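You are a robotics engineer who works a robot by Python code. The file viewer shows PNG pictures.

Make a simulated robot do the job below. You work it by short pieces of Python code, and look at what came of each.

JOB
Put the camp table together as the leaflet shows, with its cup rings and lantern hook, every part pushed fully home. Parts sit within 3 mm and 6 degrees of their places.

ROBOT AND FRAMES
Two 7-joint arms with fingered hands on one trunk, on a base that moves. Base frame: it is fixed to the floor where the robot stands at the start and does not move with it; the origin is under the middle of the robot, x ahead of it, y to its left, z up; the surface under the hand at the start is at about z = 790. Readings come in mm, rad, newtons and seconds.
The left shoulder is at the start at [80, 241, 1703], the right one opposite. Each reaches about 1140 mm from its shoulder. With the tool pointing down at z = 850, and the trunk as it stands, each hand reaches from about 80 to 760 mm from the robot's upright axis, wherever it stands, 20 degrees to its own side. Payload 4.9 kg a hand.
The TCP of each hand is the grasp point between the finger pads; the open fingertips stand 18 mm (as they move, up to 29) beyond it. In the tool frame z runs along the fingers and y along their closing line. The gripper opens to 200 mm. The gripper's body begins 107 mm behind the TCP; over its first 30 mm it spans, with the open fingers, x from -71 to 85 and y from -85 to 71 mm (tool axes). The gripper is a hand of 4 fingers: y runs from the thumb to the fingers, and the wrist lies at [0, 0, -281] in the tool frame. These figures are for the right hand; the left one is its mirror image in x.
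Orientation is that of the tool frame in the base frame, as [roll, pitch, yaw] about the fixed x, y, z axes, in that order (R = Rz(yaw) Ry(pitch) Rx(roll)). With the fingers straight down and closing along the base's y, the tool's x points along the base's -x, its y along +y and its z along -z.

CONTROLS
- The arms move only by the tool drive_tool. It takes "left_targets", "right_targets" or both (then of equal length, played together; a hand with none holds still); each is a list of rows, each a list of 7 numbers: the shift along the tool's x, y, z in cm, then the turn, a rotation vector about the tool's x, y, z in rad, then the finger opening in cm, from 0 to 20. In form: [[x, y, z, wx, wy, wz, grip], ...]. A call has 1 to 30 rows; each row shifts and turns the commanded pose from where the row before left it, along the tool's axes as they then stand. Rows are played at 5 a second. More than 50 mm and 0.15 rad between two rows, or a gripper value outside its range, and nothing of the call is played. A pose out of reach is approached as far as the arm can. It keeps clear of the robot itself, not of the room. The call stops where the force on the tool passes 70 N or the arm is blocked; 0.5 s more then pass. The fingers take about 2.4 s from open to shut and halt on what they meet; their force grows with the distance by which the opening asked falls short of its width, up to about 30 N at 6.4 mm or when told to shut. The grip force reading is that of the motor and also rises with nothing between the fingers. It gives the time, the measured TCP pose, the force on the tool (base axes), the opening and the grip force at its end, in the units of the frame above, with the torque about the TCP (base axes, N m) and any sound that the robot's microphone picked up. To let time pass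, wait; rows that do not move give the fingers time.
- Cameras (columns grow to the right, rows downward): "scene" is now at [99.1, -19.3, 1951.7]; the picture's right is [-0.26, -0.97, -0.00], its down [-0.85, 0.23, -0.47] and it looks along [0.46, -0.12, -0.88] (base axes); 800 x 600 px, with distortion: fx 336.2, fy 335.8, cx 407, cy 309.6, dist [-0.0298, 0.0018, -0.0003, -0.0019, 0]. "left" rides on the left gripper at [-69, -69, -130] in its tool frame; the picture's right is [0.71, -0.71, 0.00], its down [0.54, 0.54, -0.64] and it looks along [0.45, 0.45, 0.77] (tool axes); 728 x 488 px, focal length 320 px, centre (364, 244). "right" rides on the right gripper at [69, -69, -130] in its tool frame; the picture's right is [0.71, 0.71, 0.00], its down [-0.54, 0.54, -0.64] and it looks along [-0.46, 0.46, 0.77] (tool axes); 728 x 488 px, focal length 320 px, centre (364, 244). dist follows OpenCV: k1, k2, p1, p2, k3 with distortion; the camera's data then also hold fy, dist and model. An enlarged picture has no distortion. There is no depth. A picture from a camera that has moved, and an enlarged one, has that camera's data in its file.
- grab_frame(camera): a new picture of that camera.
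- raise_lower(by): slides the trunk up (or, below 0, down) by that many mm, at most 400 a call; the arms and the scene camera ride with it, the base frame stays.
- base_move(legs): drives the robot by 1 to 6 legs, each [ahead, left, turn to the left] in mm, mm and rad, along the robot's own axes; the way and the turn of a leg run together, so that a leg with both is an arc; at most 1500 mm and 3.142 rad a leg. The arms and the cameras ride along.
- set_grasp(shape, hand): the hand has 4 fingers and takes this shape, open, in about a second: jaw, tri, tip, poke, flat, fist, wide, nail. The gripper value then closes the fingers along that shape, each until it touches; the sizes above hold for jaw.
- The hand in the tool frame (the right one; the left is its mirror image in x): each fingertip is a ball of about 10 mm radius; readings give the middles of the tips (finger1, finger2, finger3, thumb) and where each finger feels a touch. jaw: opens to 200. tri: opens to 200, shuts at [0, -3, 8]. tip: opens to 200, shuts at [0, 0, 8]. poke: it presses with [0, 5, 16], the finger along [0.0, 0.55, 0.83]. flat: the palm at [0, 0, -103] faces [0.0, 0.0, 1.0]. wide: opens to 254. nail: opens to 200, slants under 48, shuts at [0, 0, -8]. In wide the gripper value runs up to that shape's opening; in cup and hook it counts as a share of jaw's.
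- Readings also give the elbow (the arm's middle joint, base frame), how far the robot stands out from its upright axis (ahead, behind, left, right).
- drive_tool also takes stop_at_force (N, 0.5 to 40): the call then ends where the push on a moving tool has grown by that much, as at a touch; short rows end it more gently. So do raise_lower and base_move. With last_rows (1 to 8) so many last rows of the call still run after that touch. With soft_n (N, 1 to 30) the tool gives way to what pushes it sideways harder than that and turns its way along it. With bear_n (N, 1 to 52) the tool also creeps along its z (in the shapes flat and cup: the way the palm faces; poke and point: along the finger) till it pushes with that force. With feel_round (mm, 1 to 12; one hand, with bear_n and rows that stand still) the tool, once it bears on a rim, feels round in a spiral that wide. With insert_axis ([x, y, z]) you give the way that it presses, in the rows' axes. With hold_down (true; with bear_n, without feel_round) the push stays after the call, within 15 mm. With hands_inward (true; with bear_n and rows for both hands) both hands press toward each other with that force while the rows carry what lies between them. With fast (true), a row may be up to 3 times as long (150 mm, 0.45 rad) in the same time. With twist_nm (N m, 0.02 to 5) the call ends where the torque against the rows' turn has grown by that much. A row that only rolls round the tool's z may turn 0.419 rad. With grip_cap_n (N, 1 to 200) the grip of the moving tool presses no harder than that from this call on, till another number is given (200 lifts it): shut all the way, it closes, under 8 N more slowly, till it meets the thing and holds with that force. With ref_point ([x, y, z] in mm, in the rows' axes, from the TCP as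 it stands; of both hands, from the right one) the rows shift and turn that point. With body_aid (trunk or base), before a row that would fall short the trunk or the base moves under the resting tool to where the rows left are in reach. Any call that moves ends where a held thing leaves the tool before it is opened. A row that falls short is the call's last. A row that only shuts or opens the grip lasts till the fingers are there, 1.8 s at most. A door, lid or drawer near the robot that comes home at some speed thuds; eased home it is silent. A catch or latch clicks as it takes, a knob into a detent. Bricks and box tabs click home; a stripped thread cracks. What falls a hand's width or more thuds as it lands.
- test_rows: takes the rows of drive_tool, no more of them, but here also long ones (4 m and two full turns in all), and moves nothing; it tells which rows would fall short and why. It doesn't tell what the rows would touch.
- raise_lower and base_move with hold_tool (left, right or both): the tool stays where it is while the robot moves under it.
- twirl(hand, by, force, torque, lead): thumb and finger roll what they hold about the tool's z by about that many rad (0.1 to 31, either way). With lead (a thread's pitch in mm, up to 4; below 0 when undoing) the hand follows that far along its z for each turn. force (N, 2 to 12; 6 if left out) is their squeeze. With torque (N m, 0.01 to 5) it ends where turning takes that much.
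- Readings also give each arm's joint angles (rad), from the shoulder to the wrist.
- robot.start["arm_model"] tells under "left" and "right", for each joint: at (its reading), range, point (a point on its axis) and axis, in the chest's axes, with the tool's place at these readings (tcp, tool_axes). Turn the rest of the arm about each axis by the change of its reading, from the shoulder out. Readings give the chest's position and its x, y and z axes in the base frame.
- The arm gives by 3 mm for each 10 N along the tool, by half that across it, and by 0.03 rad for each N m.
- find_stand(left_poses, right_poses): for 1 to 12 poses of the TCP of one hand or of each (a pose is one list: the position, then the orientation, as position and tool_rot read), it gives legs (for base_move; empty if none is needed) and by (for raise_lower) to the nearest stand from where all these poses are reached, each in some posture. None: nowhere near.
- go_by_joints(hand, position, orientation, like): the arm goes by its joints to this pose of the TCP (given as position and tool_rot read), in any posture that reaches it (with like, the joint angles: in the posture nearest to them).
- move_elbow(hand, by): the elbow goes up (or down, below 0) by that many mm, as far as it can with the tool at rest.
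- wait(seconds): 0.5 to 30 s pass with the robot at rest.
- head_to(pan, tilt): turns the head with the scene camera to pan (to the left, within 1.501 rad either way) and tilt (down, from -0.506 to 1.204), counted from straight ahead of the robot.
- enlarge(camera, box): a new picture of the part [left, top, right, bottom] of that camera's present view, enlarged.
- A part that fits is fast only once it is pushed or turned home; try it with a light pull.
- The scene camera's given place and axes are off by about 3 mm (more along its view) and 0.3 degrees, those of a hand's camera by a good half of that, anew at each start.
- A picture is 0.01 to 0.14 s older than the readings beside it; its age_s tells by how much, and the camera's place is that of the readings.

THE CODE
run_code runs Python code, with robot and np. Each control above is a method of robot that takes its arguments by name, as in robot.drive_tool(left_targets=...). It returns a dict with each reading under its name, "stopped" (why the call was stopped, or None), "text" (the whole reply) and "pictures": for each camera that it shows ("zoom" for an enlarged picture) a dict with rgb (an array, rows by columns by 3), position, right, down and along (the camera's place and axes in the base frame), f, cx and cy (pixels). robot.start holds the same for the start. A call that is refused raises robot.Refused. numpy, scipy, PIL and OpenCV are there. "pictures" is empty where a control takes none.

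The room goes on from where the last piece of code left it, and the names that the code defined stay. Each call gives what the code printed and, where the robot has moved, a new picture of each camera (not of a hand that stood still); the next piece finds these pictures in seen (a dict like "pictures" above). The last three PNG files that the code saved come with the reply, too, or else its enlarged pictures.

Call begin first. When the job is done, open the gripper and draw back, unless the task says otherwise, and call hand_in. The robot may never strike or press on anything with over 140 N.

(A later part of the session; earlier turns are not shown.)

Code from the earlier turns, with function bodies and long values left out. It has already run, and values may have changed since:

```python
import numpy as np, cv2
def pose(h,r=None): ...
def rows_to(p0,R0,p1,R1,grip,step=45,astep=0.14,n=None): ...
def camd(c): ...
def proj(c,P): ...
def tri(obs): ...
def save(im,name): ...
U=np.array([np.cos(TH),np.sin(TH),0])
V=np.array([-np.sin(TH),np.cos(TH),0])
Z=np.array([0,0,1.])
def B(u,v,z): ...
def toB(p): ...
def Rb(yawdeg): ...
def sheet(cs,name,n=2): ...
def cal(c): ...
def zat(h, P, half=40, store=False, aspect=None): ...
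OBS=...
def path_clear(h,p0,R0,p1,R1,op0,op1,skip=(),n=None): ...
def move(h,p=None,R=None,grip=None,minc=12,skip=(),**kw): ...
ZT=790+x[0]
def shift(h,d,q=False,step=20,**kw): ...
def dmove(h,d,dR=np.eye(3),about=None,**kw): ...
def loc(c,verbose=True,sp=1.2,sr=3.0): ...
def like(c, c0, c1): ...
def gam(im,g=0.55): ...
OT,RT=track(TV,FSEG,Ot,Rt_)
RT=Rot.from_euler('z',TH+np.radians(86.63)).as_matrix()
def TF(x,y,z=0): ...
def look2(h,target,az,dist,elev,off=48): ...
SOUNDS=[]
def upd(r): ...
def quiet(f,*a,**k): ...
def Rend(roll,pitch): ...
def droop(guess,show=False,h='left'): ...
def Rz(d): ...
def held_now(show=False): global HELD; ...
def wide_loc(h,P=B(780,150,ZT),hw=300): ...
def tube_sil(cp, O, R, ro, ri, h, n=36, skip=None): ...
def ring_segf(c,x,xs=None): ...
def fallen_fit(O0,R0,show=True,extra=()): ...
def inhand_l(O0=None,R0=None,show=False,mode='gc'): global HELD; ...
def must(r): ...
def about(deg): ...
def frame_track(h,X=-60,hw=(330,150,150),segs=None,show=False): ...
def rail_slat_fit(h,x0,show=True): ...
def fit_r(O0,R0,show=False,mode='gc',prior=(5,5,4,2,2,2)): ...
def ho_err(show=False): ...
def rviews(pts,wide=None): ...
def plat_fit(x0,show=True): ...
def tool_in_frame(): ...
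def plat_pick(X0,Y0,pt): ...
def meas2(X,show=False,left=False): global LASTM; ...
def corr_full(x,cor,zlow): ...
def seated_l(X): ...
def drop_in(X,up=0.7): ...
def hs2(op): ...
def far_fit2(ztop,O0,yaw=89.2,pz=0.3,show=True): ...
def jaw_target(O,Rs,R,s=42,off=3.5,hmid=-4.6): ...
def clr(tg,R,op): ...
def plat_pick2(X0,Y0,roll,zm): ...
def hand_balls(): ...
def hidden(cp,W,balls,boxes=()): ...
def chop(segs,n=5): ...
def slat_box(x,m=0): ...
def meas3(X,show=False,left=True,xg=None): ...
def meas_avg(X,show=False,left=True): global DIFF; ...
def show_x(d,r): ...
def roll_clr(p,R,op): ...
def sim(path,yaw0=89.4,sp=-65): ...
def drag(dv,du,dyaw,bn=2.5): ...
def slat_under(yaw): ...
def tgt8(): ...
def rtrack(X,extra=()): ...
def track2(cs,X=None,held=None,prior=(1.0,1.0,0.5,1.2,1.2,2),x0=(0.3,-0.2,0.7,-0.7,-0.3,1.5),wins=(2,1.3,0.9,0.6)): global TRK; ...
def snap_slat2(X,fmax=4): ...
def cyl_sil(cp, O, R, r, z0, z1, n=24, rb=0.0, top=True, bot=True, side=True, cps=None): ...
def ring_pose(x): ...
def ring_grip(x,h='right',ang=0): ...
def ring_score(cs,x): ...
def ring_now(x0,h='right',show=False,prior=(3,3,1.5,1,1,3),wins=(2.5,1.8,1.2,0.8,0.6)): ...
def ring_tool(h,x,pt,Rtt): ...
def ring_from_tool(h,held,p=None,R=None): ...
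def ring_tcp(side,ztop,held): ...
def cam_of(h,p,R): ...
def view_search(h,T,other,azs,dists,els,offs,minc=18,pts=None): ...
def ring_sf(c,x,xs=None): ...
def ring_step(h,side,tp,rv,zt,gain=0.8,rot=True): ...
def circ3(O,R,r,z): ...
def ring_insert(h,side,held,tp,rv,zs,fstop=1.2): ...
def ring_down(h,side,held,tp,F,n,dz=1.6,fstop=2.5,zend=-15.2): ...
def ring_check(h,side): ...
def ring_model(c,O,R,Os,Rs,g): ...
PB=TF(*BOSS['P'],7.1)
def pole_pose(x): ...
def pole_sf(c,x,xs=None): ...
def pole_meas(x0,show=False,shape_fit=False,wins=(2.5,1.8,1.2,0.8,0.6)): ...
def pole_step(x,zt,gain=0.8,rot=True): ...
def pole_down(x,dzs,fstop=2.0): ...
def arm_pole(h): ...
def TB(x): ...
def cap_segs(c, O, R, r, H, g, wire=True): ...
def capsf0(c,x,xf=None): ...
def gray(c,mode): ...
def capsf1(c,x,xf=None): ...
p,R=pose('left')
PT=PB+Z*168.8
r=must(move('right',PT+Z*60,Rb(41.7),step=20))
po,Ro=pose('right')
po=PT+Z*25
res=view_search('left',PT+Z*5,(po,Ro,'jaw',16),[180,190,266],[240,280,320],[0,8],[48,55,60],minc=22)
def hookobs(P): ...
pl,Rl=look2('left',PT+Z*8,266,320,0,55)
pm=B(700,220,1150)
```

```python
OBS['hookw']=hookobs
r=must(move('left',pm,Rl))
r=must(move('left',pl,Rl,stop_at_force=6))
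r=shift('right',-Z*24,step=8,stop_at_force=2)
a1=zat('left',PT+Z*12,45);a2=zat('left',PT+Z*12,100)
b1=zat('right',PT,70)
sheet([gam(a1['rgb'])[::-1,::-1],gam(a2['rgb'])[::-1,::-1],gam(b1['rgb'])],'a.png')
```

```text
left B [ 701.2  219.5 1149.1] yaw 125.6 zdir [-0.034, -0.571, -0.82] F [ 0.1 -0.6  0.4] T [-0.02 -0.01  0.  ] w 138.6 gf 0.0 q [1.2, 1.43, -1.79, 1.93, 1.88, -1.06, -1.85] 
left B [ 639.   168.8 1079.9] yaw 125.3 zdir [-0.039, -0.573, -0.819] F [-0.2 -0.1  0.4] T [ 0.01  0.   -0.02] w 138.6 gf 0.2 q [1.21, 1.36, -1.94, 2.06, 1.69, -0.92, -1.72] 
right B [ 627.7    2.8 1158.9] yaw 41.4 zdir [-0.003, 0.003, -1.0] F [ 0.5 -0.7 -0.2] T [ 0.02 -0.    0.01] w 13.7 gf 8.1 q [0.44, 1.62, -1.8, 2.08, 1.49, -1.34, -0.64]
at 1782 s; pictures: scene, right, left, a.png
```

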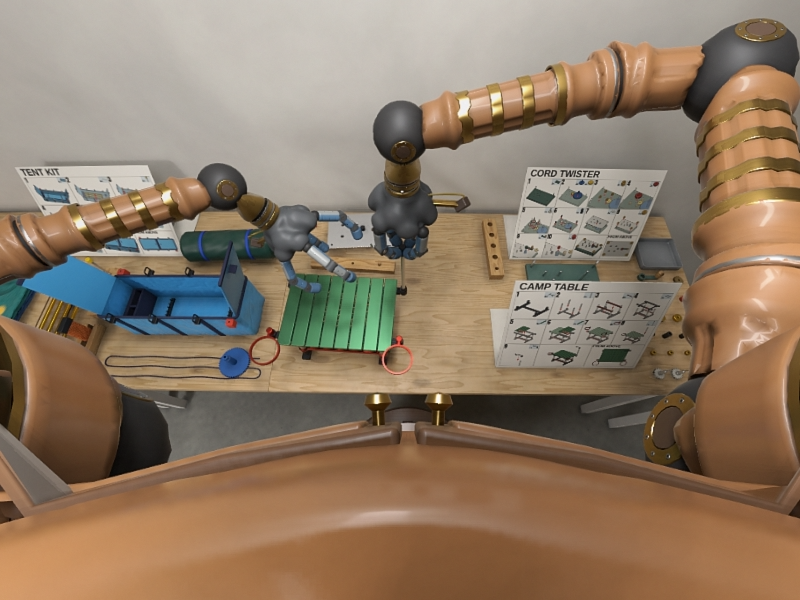

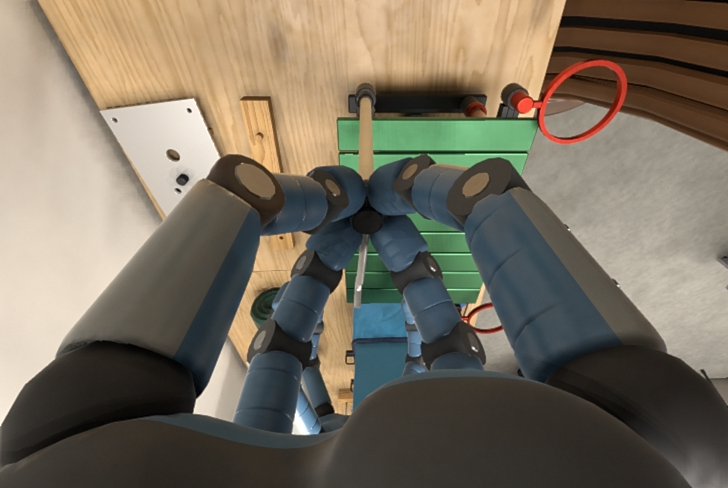

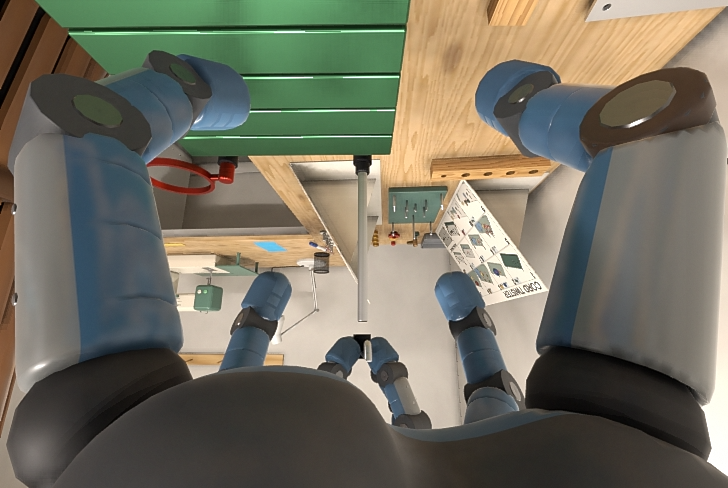

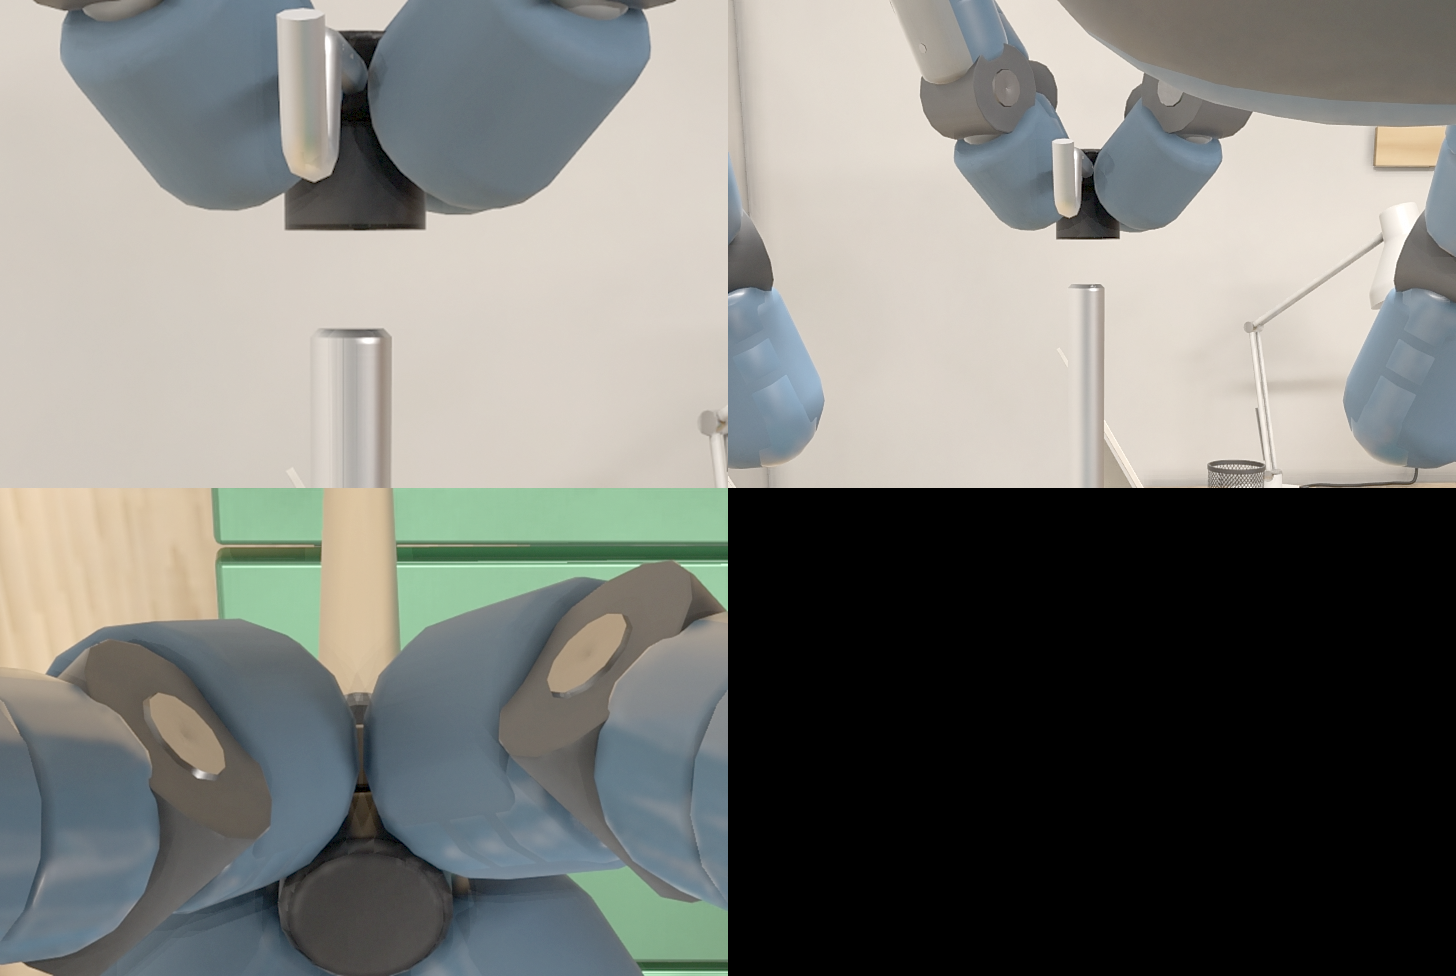

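```python
p,R=pose('right')
w1=zat('right',p-Z*7+RT[:,0]*38,90)
c0=zat('right',B(640,-60,ZT),340);c1=loc(c0)
fv=[like(zat('right',P,hw),c0,c1) for P,hw in ((PB,35),(TF(-110,-105,8),70),(TF(-110,105,8),70))]+[c1]
Oh,Rh=track2(fv);th=TRK
print('table yaw seen by right',np.degrees(np.arctan2(Rh[:,0]@V,Rh[:,0]@U)),'nominal',np.degrees(np.arctan2(RT[:,0]@V,RT[:,0]@U)), toB(Oh-OT))
sheet([gam(w1['rgb']),gam(a1['rgb'])],'a.png')
```

```text
loc n 1195 corr [ 0.56  0.    0.74 -0.33  0.19  1.6 ] med 0.17
gfit [(47, 0.15), (14, 0.11), (20, 0.05), (15, 0.37), (16, 0.45), (72, 0.34), (65, 0.25)]
track2 [-0.54 -0.4   0.43 -1.47  0.04  4.36]
table yaw seen by right 86.87966911310912 nominal 86.63 [-0.54 -0.4   0.43]
at 1782 s; pictures: a.png
```

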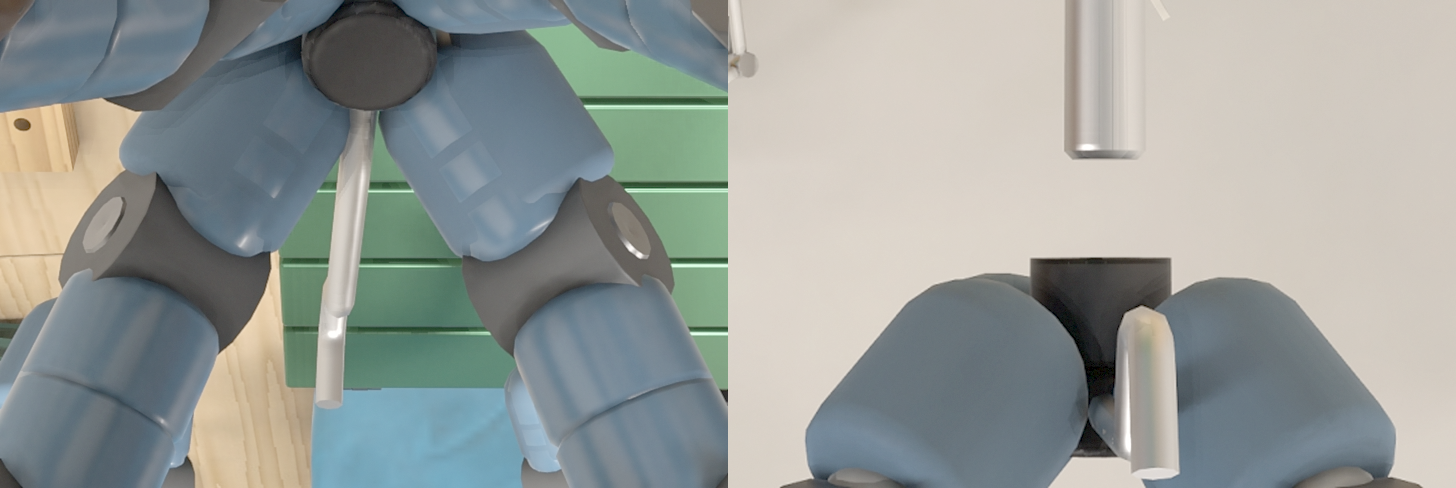

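```python
top=tri([(w1,(370,60)),(a1,(1101-728,457))]);tip=tri([(w1,(328.5,405)),(a1,(1154-728,472))])
print(toB(top[0]),top[1],toB(tip[0]),tip[1])
d=toB(tip[0]-top[0]);print(d,np.linalg.norm(d),'heading',np.degrees(np.arctan2(d[1],d[0])),'pitch',np.degrees(np.arcsin(d[2]/np.linalg.norm(d))))
d0=np.array([795.02,159.51,827.35])-[790.96,88.14,834.34];print('on holder',d0,np.linalg.norm(d0),np.degrees(np.arcsin(d0[2]/np.linalg.norm(d0))))
print('top in hand',R.T@(top[0]-p))
```

```text
[ 627.36    2.29 1159.21] [0.23, 0.23] [ 637.59   74.69 1154.42] [0.18, 0.18]
[10.23 72.41 -4.8 ] 73.28295368541889 heading 81.95605605103137 pitch -3.7518140504229955
on holder [ 4.06 71.37 -6.99] 71.8263224730321 -5.584754545059805
top in hand [ 0.59 -0.22 -0.31]
at 1782 s; pictures: none, as the robot has not moved
```

```python
r=dmove('right',U*0.5,Rz(np.radians(4.7)) if np.abs(Rz(1.0)[0,0]-np.cos(1.0))<1e-6 else Rz(4.7))
p,R=pose('right')
w1=zat('right',p-Z*7+RT[:,0]*38,90);a1=zat('left',PT+Z*16,45)
sheet([gam(w1['rgb']),gam(a1['rgb'])],'a.png')
```

```text
right B [ 627.4    4.5 1159. ] yaw 46.3 zdir [-0.003, 0.002, -1.0] F [-0.  -0.2  0. ] T [0.04 0.01 0.01] w 13.7 gf 8.0 q [0.44, 1.62, -1.8, 2.08, 1.5, -1.35, -0.73]
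at 1783 s; pictures: scene, right, a.png
```

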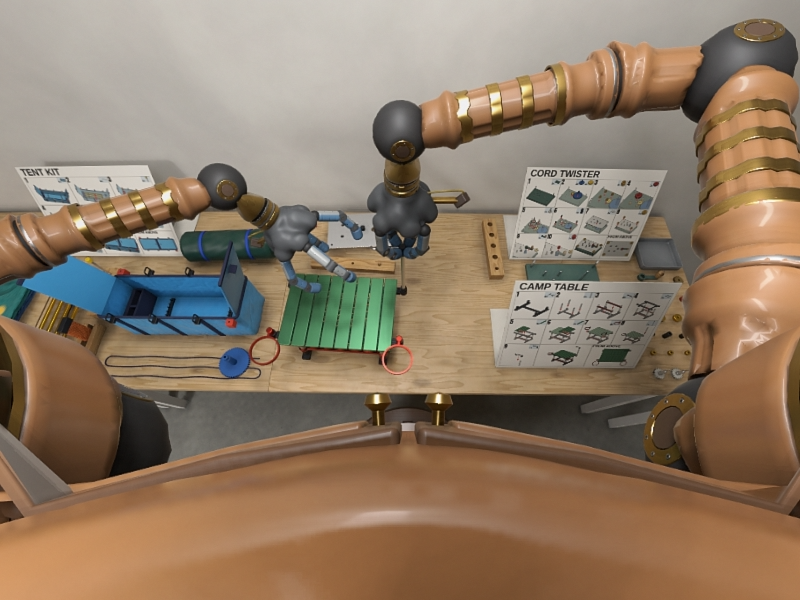

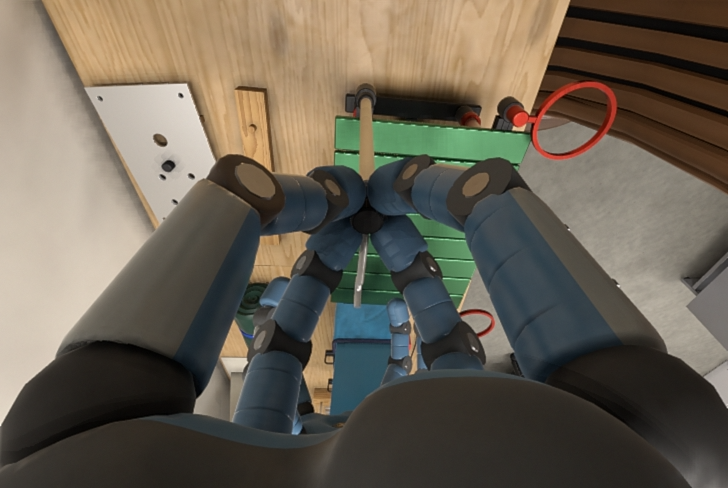

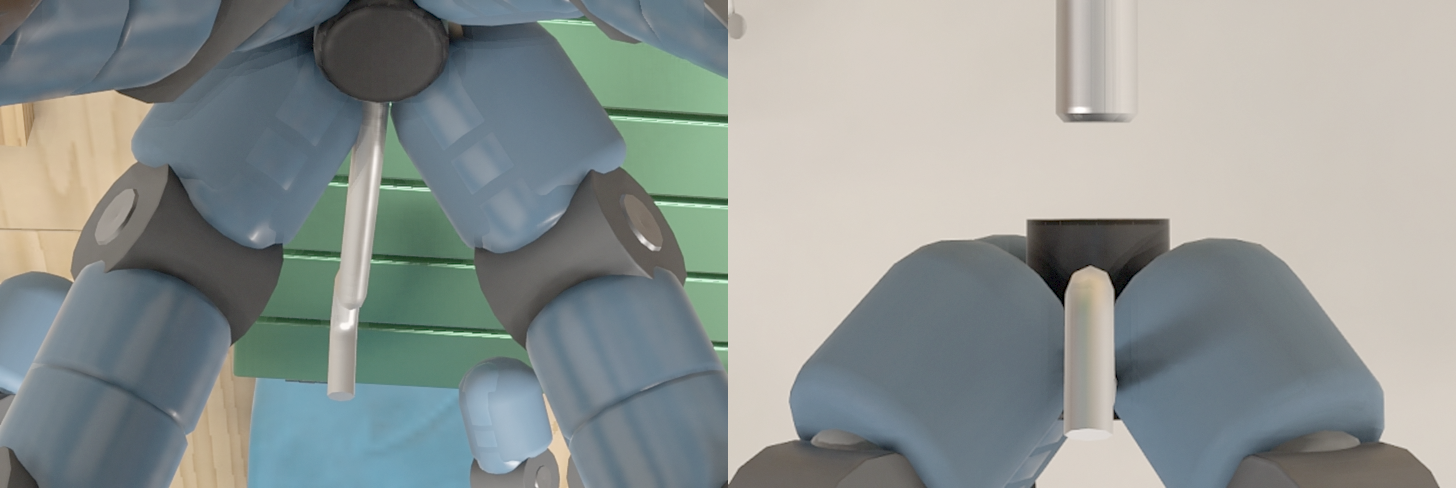

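```python
top=tri([(w1,(381.5,52)),(a1,(1098.5-728,419))]);tip=tri([(w1,(341.5,396)),(a1,(1089-728,434))])
d=toB(tip[0]-top[0]);print(d,'heading',np.degrees(np.arctan2(d[1],d[0])))
W_=[look2('left',PT+Z*8,az,d,el,55) for az,d,el in ((255,340,5),(235,335,5),(212,320,5),(188,285,0))]
p0,R0=pose('left')
for p1,R1 in W_:
    c_=path_clear('left',p0,R0,p1,R1,140,140);print(toB(p1).round(0),min(c_.items(),key=lambda t:t[1]));p0,R0=p1,R1
for p1,R1 in W_:
    r=must(move('left',p1,R1,minc=22))
a1=zat('left',PT+Z*16,50);a2=zat('left',PT+Z*16+V*25,110)
sheet([gam(a1['rgb'])[::-1,::-1],gam(a2['rgb'])[::-1,::-1]],'a.png')
```

```text
[ 4.21 72.41 -4.66] heading 86.6698704384139
[ 676.  186. 1097.] ('hookw', 51.6)
[ 733.  155. 1096.] ('hookw', 47.9)
[ 771.   93. 1095.] ('hookw', 45.9)
[ 756.   22. 1081.] ('hookw', 47.0)
left B [ 677.1  186.3 1097.6] yaw 115.9 zdir [-0.133, -0.484, -0.865] F [-0.  -0.2  1.1] T [ 0.03  0.01 -0.02] w 138.6 gf 0.1 q [1.09, 1.41, -1.87, 1.93, 1.79, -1.08, -1.91] 
left B [ 732.5  153.  1095.4] yaw 95.9 zdir [-0.291, -0.414, -0.863] F [ 0.6  0.6 -0.6] T [-0.03 -0.01  0.04] w 139.2 gf 0.0 q [0.85, 1.38, -1.8, 1.62, 1.9, -1.28, -2.29] 
left B [ 769.7   94.3 1095.6] yaw 72.5 zdir [-0.427, -0.264, -0.865] F [ 0.5 -0.4 -0.2] T [ 0.02  0.01 -0.01] w 139.2 gf 0.0 q [0.56, 1.37, -1.75, 1.34, 1.93, -1.48, -2.65] 
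left B [ 757.6   21.6 1079.3] yaw 47.6 zdir [-0.566, -0.081, -0.82] F [ 0.3 -0.1  0.9] T [-0.02 -0.01  0.05] w 139.2 gf 0.2 q [0.28, 1.34, -1.75, 1.1, 1.94, -1.66, -2.98]
at 1789 s; pictures: scene, left, a.png
```

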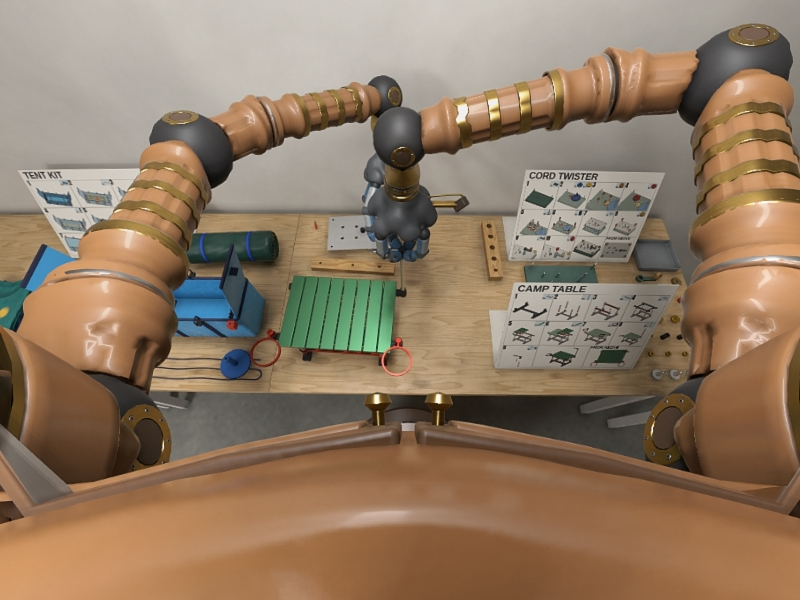

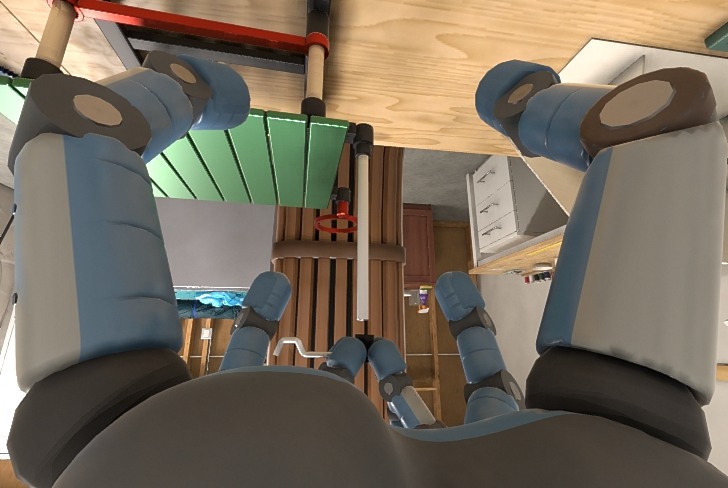

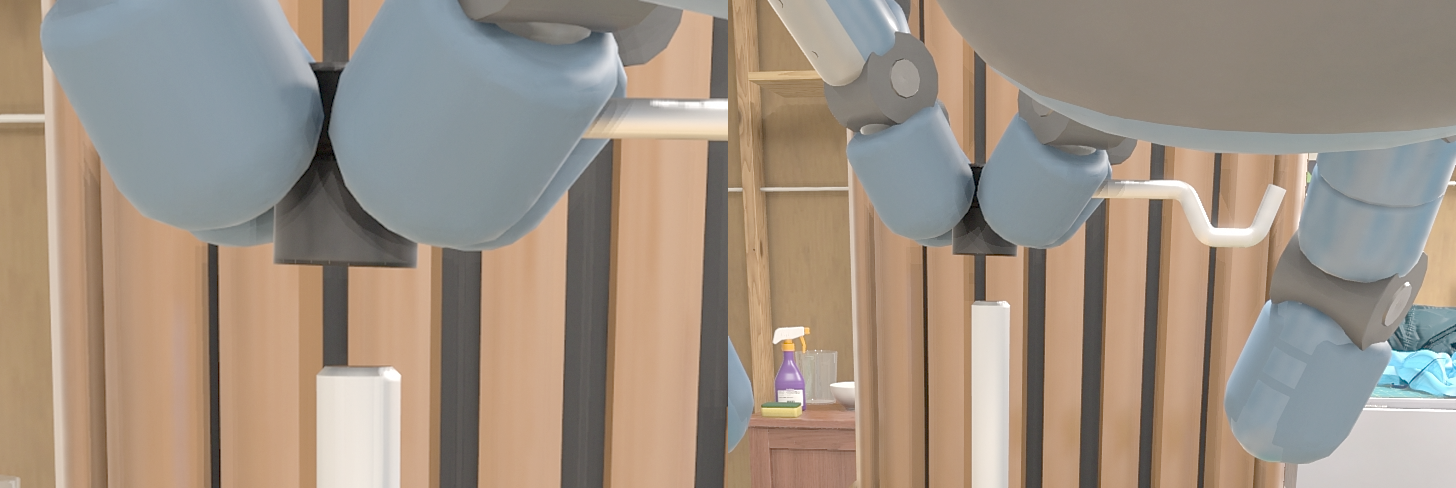

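```python
def edges_row(im,y,xa,xb,half=3,w=12):
    g=im[y-half:y+half+1].astype(float).mean(0);g=cv2.GaussianBlur(g[None],(0,0),0.8)[0]
    d=np.linalg.norm(np.gradient(g,axis=0),axis=1);out=[]
    for x0 in (xa,xb):
        x0=int(round(x0));s=d[x0-w:x0+w+1];k=s.argmax()
        ww=s[max(k-2,0):k+3];out.append(x0-w+max(k-2,0)+(ww*np.arange(len(ww))).sum()/ww.sum())
    return out
RBOX=[326,96,406,196]
def rview():
    z=camd(robot.enlarge(camera='right',box=[306,110,426,190])['pictures']['zoom']);z['cam']='right';return cal(z)
z=rview();save(gam(z['rgb']),'a.png')
p,R=pose('right')
print(proj(z,np.array([p-Z*23,PT,PT-Z*20,PT-Z*50,PT-Z*100])))
```

```text
[[372.24 537.06]
 [382.83 487.34]
 [380.44 388.08]
 [377.46 264.41]
 [373.65 106.08]]
at 1789 s; pictures: a.png
```

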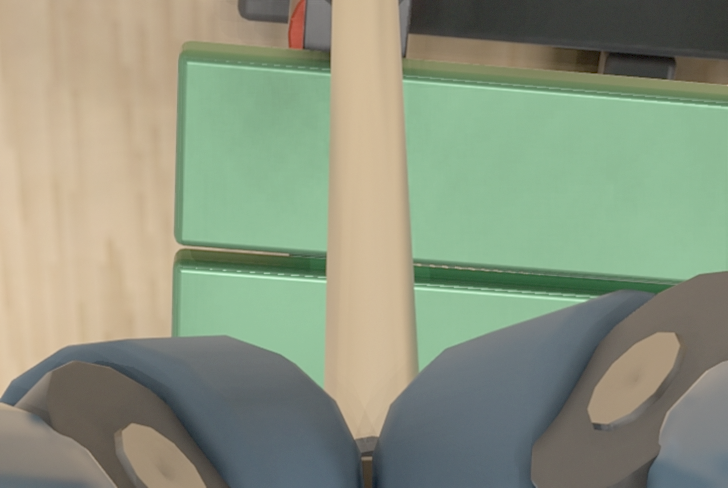

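```python
def r_off(z=None):
    z=z or rview();im=z['rgb'].astype(float);g=im[...,1]-im[...,0];ys=[];xs=[]
    for y in list(range(110,225,8))+list(range(310,362,6)):
        row=g[y-1:y+2].mean(0);x0=368
        l=x0
        while row[l]<8 and l>290:l-=1
        r_=x0
        while row[r_]<8 and r_<450:r_+=1
        if l<=290 or r_>=450: continue
        lf=l+(row[l]-8)/(row[l]-row[l+1]);rf=r_-(row[r_]-8)/(row[r_]-row[r_-1])
        if 65<rf-lf<110: ys.append(y);xs.append((lf+rf)/2)
    ys=np.array(ys);xs=np.array(xs);k=np.polyfit(ys,xs,1);ok=abs(np.polyval(k,ys)-xs)<1.0;k=np.polyfit(ys[ok],xs[ok],1)
    return np.polyval(k,537),ok.sum()
def l_off(show=True,zc=None):
    a=zat('left',PT+Z*4,40);im=a['rgb'][::-1,::-1]
    return a,im
RB0=r_off(z)[0];print(r_off(z))
r=shift('right',V*1.2-Z*7,step=3,stop_at_force=1.5)
x,n=r_off();print('du (cap - pole, + is away)',0.2+(x-RB0)/11.2,n)
a,im=l_off();save(gam(im),'a.png')
```

```text
(np.float64(373.0546061184746), np.int64(24))
right B [ 627.4    4.5 1151.5] yaw 46.1 zdir [-0.005, 0.003, -1.0] F [-0.3 -0.6 -0.5] T [-0.04  0.02  0.03] w 12.9 gf 7.3 q [0.43, 1.6, -1.82, 2.07, 1.47, -1.34, -0.72] 
du (cap - pole, + is away) -0.2706359226394495 24
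at 1791 s; pictures: scene, right, a.png
```

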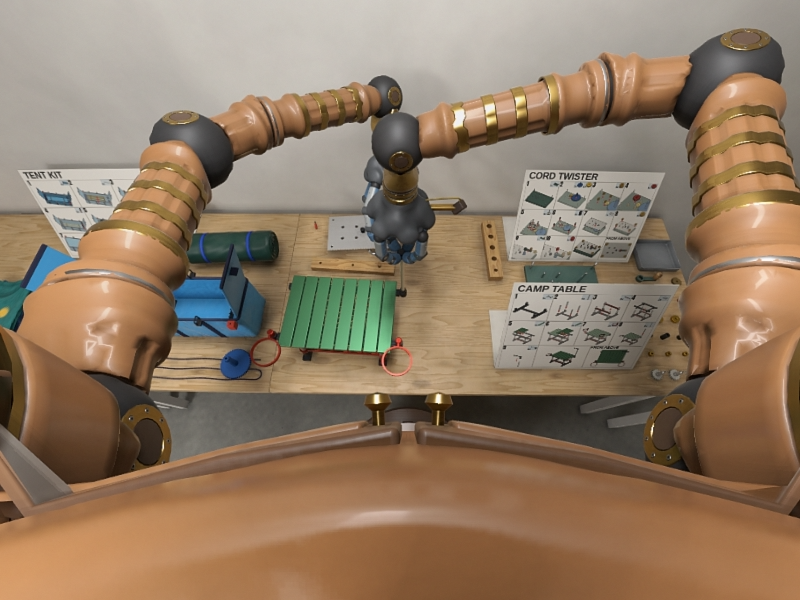

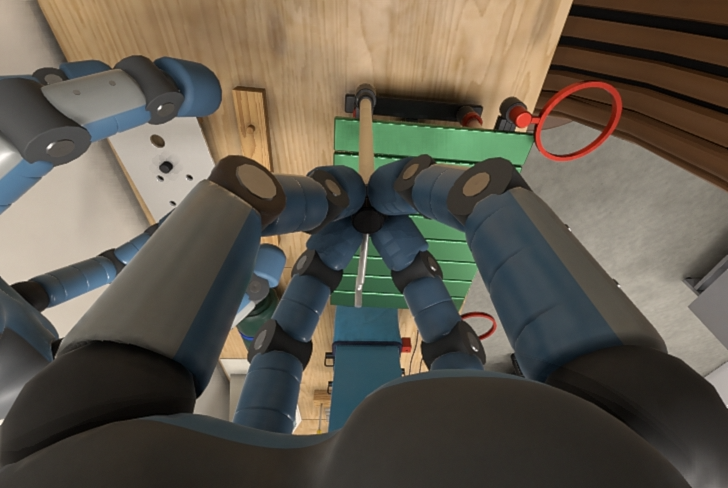

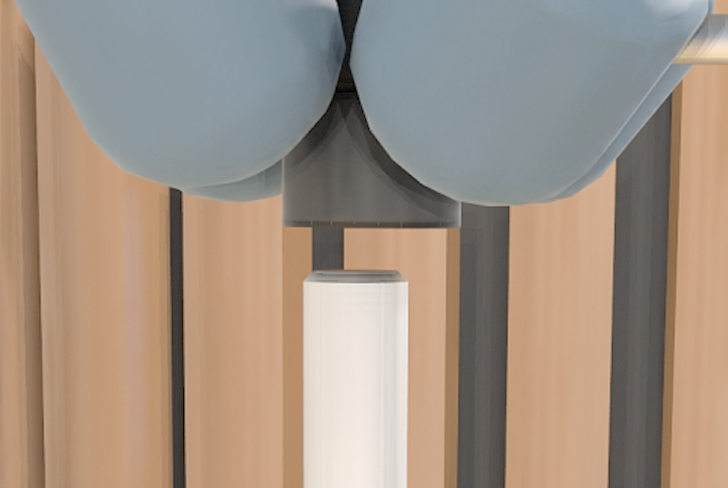

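```python
def l_meas(show=True):
    a,im=l_off();f=im.astype(float);lum=f.mean(2)
    pl_,pr_=edges_row(im,330,304,408,half=10,w=25)
    # cap: dark and grey; find its lower edge in a column band to the right of the dark stripe
    col=lum[:,355:395].mean(1);yb=150+np.argmax(np.gradient(col)[150:420])
    sat=(f.max(2)-f.min(2));row=sat[yb-12:yb-4].mean(0);lr=lum[yb-12:yb-4].mean(0)
    m=(lr<60)
    L=356
    while m[L]:L-=1
    return a,im,(pl_,pr_),yb,L
def cap_top_px():
    z=camd(robot.enlarge(camera='right',box=[337,200,397,240])['pictures']['zoom']);return z['rgb']
r=shift('right',-V*0.9-Z*1.0,step=3,stop_at_force=1.5)
x,n=r_off();print('du',0.2+(x-RB0)/11.2,n)
a,im,pp,yb,L=l_meas();print(pp,yb,L,'dv',((L+0.5+89.5)-np.mean(pp))/10.5)
sheet([gam(im),gam(cap_top_px())],'a.png')
```

```text
right B [ 627.     3.5 1150.2] yaw 46.1 zdir [-0.005, 0.003, -1.0] F [-0.4  0.4 -0.1] T [-0.01 -0.   -0.02] w 12.9 gf 6.6 q [0.43, 1.59, -1.82, 2.07, 1.46, -1.33, -0.71] 
du -0.8388836667360784 24
(np.float64(302.89180817533855), np.float64(407.4058506417815)) 282 356 dv 8.65249243728
at 1791 s; pictures: scene, a.png
```

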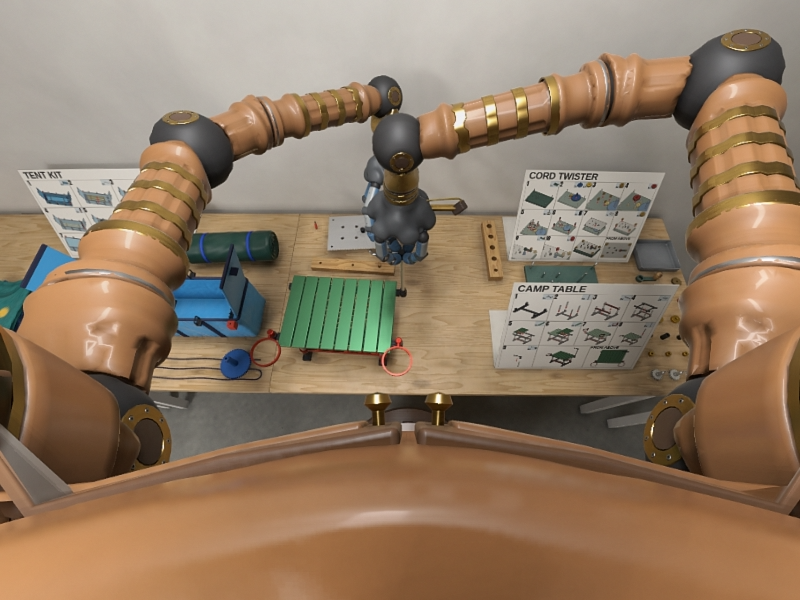

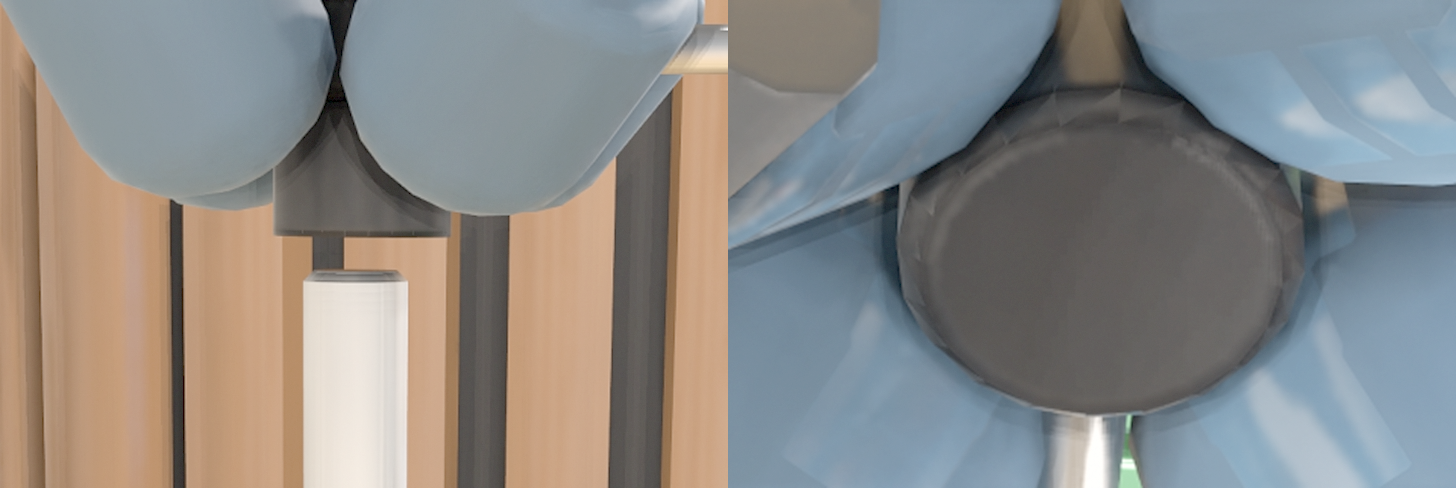

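```python
print({k:v for k,v in w1.items() if k in('f','cx','cy')})
NB0=(381.5-w1['cx'])/w1['f']
def cap_n():
    z=camd(robot.enlarge(camera='right',box=[337,200,397,240])['pictures']['zoom']);z['cam']='right';z=cal(z)
    f=z['rgb'].astype(float);g=f[...,2]-f[...,0];row=g[272:284].mean(0);l=370;r_=370
    while row[l]<6:l-=1
    while row[r_]<6:r_+=1
    return ((l+r_)/2-z['cx'])/z['f'],r_-l
print(NB0,cap_n())
def meas():
    x,n=r_off();cn,w_=cap_n();du=0.2+(x-RB0)/11.2-(cn-NB0)*163
    a,im=l_off();f=im.astype(float);pl_,pr_=edges_row(im,400,303,408,half=10,w=25)
    g=f[...,0]-f[...,2];col=g[:,405:425].mean(1)
    yb=470
    while col[yb]>12 and yb>100: yb-=1
    row=g[yb-12:yb-4].mean(0);L=356
    while row[L]<12:L-=1
    Rr=356
    while row[Rr]<12:Rr+=1
    dv=((L+Rr)/2-(pl_+pr_)/2)/10.5 if Rr-L<190 else (L+89.5-(pl_+pr_)/2)/10.5
    print('du %.2f dv %.2f gap %.1f'%(du,dv,(270-yb)/10.5),'| pole px',round((pl_+pr_)/2,1),L,Rr,w_)
    return du,dv,(270-yb)/10.5,im
m=meas()
```

```text
{'f': np.float64(1290.8774067951715), 'cx': 368.0, 'cy': 141.2}
0.010458003160436517 (np.float64(0.011304108191784306), 395)
du -0.95 dv 1.01 gap 3.3 | pole px 354.9 282 449 394
at 1791 s; pictures: 7993_zoom.png, 7994_zoom.png, 7996_zoom.png
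```

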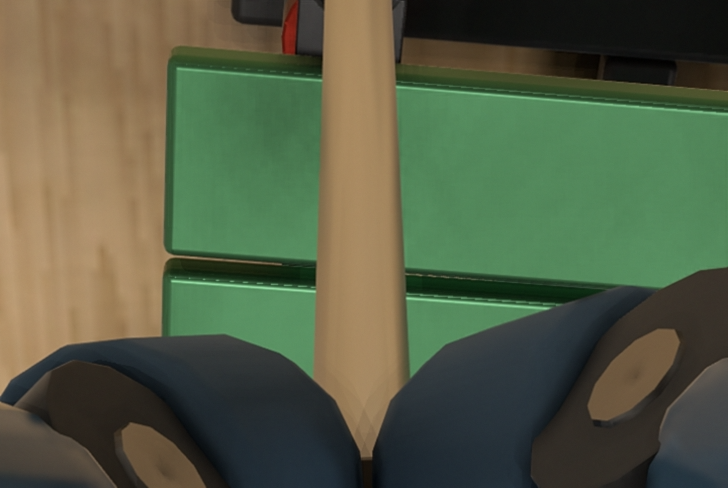

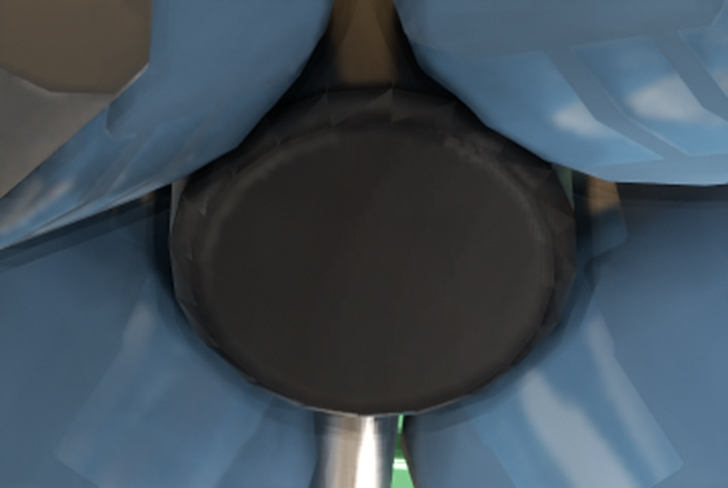

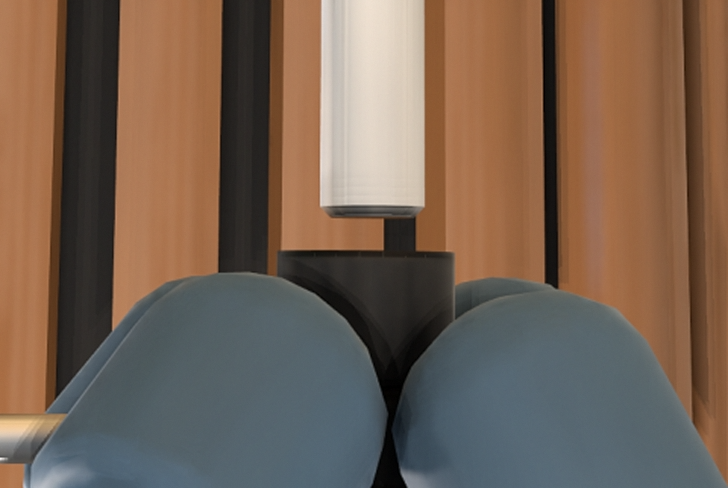

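```python
def meas():
    x,n=r_off();cn,w_=cap_n();du=0.2+(x-RB0)/11.2-(cn-NB0)*163
    a,im=l_off();f=im.astype(float);pl_,pr_=edges_row(im,450,303,408,half=10,w=25)
    g=f[...,0]-f[...,2];col=g[:,425:435].mean(1)
    yb=470
    while col[yb]>25 and yb>100: yb-=1
    row=g[yb-10:yb-4].mean(0);L=356
    while row[L]<28:L-=1
    Rr=356
    while row[Rr]<28:Rr+=1
    dv=((L+Rr)/2-(pl_+pr_)/2)/10.5 if Rr-L<190 else (L+89-(pl_+pr_)/2)/10.5
    print('du %.2f dv %.2f gap %.1f'%(du,dv,(270-yb)/10.5),'| pole px',round((pl_+pr_)/2,1),L,Rr,w_)
    return du,dv,(270-yb)/10.5,im
for i in range(4):
    m=meas()
    if np.hypot(m[0],m[1])<0.45 and m[2]<1.8: break
    r=shift('right',-0.55*(m[0]*U+m[1]*V)-Z*(0.8 if m[2]>1.8 else 0),step=3,stop_at_force=1.5)
m=meas();save(gam(m[3]),'a.png')
```

```text
du -0.93 dv 0.70 gap 3.2 | pole px 354.7 273 451 395
right B [ 627.     2.1 1149.1] yaw 46.1 zdir [-0.005, 0.003, -1.0] F [ 0.5 -0.2  0. ] T [-0.01  0.01 -0.01] w 12.9 gf 7.3 q [0.43, 1.59, -1.83, 2.07, 1.46, -1.33, -0.72] 
du -0.44 dv -0.62 gap 2.2 | pole px 354.5 260 436 397
right B [ 627.6    3.3 1148.9] yaw 46.3 zdir [-0.005, 0.003, -1.0] F [-0.5 -0.1  0.1] T [ 0.01  0.02 -0.02] w 12.9 gf 7.0 q [0.43, 1.59, -1.83, 2.07, 1.46, -1.33, -0.72] 
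du -0.29 dv 0.35 gap 1.3 | pole px 354.8 270 447 396
right B [ 628.     3.2 1149.2] yaw 46.1 zdir [-0.005, 0.003, -1.0] F [-0.5 -0.3 -0.2] T [ 0.01 -0.02  0.02] w 12.9 gf 7.1 q [0.43, 1.59, -1.83, 2.07, 1.46, -1.33, -0.72] 
du 0.02 dv 0.24 gap 1.6 | pole px 355.4 269 447 395
du -0.00 dv 0.24 gap 1.6 | pole px 355.5 269 447 396
at 1793 s; pictures: scene, a.png
```

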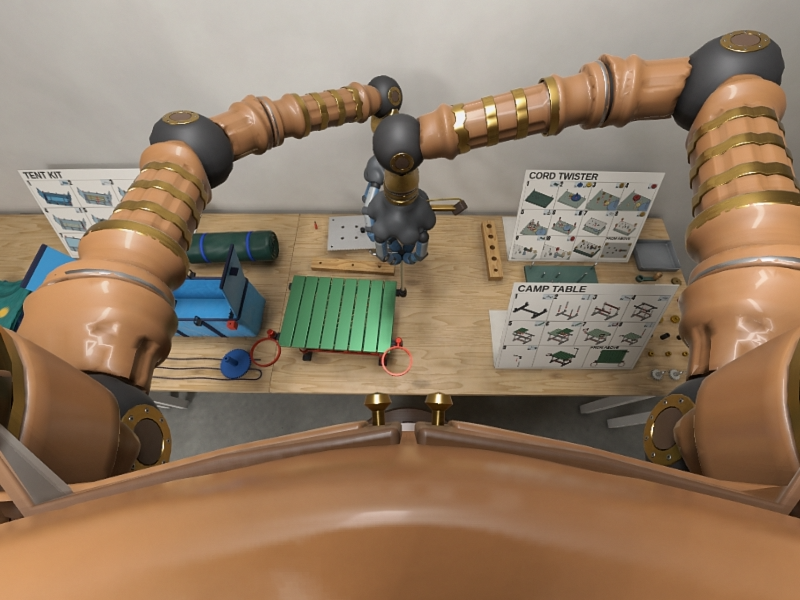

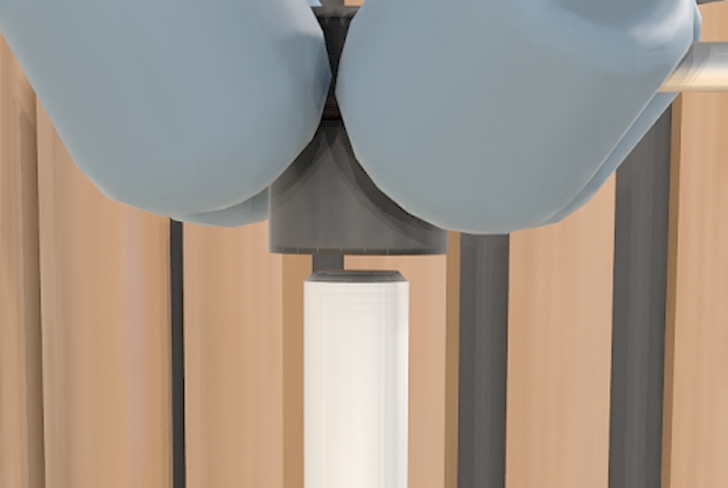

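```python
def fm():
    r=robot.wait(seconds=0.6);upd(r);return toB(r.get('right_mean force',r['right_ft_force']))
F0=(fm()+fm())/2;print(F0)
for i in range(5):
    r=shift('right',-Z*1.0,step=1,stop_at_force=2.0,q=True)
    F=fm()-F0;m=meas();print('   z',pose('right')[0][2],'F',F.round(1),r['stopped'])
    if F[2]>1.2 or r['stopped']: break
save(gam(m[3]),'a.png')
```

```text
[ 0.03 -0.05 -0.29]
du 0.43 dv 0.18 gap 0.9 | pole px 355.1 268 446 398
   z 1148.8 F [0.3 0.2 0.3] None
du 0.10 dv 0.09 gap -0.7 | pole px 355.1 267 445 399
   z 1146.8 F [-0.2 -0.   0.5] None
du 0.11 dv -0.05 gap -1.2 | pole px 354.5 265 443 402
   z 1146.4 F [-0.2  0.3  0.1] None
du -0.28 dv -0.15 gap -2.3 | pole px 355.1 265 442 402
   z 1144.9 F [-0.1 -0.2  0.1] None
du -0.13 dv -0.10 gap -3.1 | pole px 354.6 265 442 398
   z 1145.1 F [-0.3 -0.   0.2] None
at 1800 s; pictures: scene, right, a.png
```

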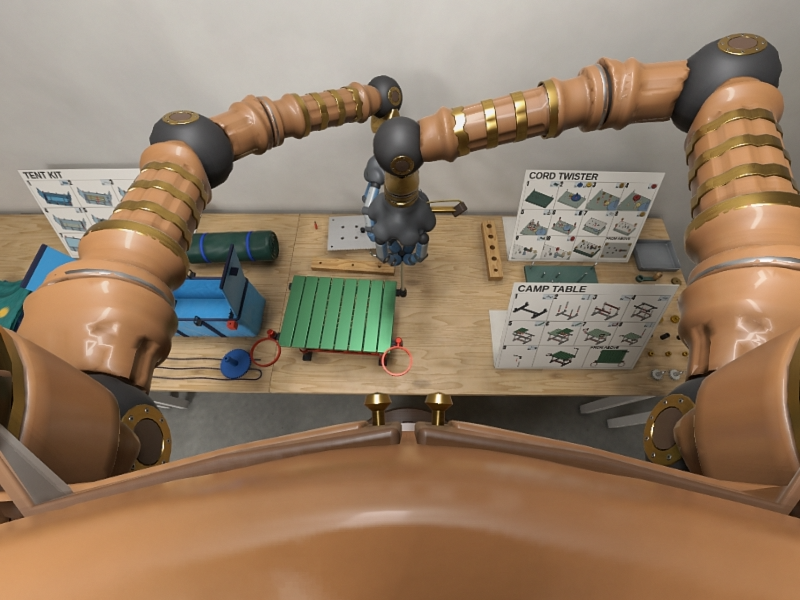

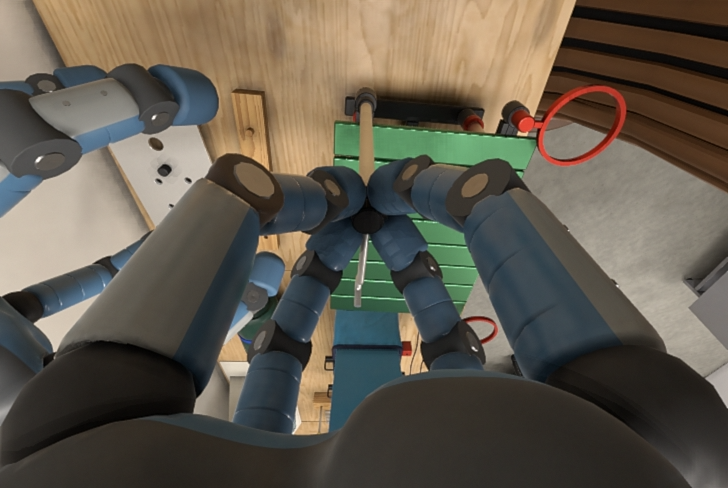

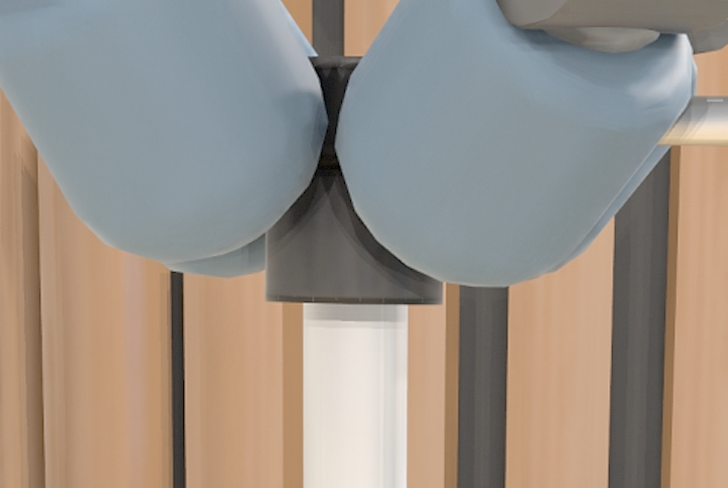

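```python
ns=len(SOUNDS)
for i in range(16):
    st_=1.0 if m[2]>-8.5 else 0.6
    r=shift('right',-Z*st_,step=1,stop_at_force=2.5,q=True)
    F=fm()-F0;m=meas();print('   z',pose('right')[0][2],'F',F.round(1),r['stopped'],SOUNDS[ns:])
    if F[2]>2.5 or r['stopped'] or len(SOUNDS)>ns or np.hypot(F[0],F[1])>2: break
save(gam(m[3]),'a.png')
```

```text
du 0.41 dv -0.05 gap -4.7 | pole px 354.5 266 442 395
   z 1143.0 F [-0.6  0.1  0.3] None []
du 0.51 dv -0.14 gap -5.8 | pole px 354.4 265 441 400
   z 1142.5 F [-0.6  0.1  0.2] None []
du 0.17 dv -0.18 gap -7.0 | pole px 354.9 265 441 399
   z 1140.7 F [ 0.4 -0.1  0.4] None []
du 0.48 dv 0.13 gap -8.1 | pole px 354.6 268 444 398
   z 1139.9 F [-0.6  0.3  0.2] None []
du 0.56 dv 0.00 gap -8.8 | pole px 355.0 267 443 399
   z 1139.6 F [-0.9  0.   0.8] None []
du 0.44 dv -0.12 gap -8.7 | pole px 354.7 266 441 401
   z 1139.6 F [-1.   0.1  0.5] None []
du 0.46 dv -0.20 gap -9.7 | pole px 354.1 264 440 402
   z 1138.0 F [-1.   0.2  0.7] None []
du 0.08 dv -0.31 gap -9.9 | pole px 354.7 264 439 403
   z 1137.8 F [-0.  -0.1  0.4] None []
du 0.25 dv -0.28 gap -11.0 | pole px 354.5 264 439 402
   z 1135.8 F [-0.7  0.   0.5] None []
du 0.25 dv 0.15 gap -11.7 | pole px 355.9 270 445 398
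   z 1136.8 F [-0.5 -0.8  0.4] None []
du 0.25 dv 0.10 gap -12.3 | pole px 355.4 269 444 398
   z 1136.3 F [-0.8 -0.6  0.7] None []
du 0.29 dv 0.09 gap -12.5 | pole px 354.6 268 443 402
   z 1134.0 F [-0.3  0.2  1.5] None []
du 0.26 dv 0.10 gap -12.6 | pole px 354.5 268 443 401
   z 1134.0 F [-0.4 -0.3  1.6] None []
   ## sound 1816.0 heard: snap
right B [ 628.     2.9 1134.3] yaw 46.1 zdir [-0.005, 0.003, -1.0] F [-0.  -0.7  0.7] T [-0.01  0.02  0.01] w 13.0 gf 8.8 q [0.43, 1.57, -1.84, 2.06, 1.44, -1.33, -0.72] STOP:stopped in row 1 (right hand): the force on the tool changed by as much as was asked; the commanded pose now lies on the row's line, as far along as the tool got
du -0.20 dv 0.06 gap -12.4 | pole px 354.8 268 443 396
   z 1134.2 F [-0.8 -0.2  0.8] stopped in row 1 (right hand): the force on the tool changed by as much as was asked; the commanded pose now lies on the row's line, as far along as the tool got [(1816.0, 'heard: snap')]
at 1817 s; pictures: scene, right, a.png
```

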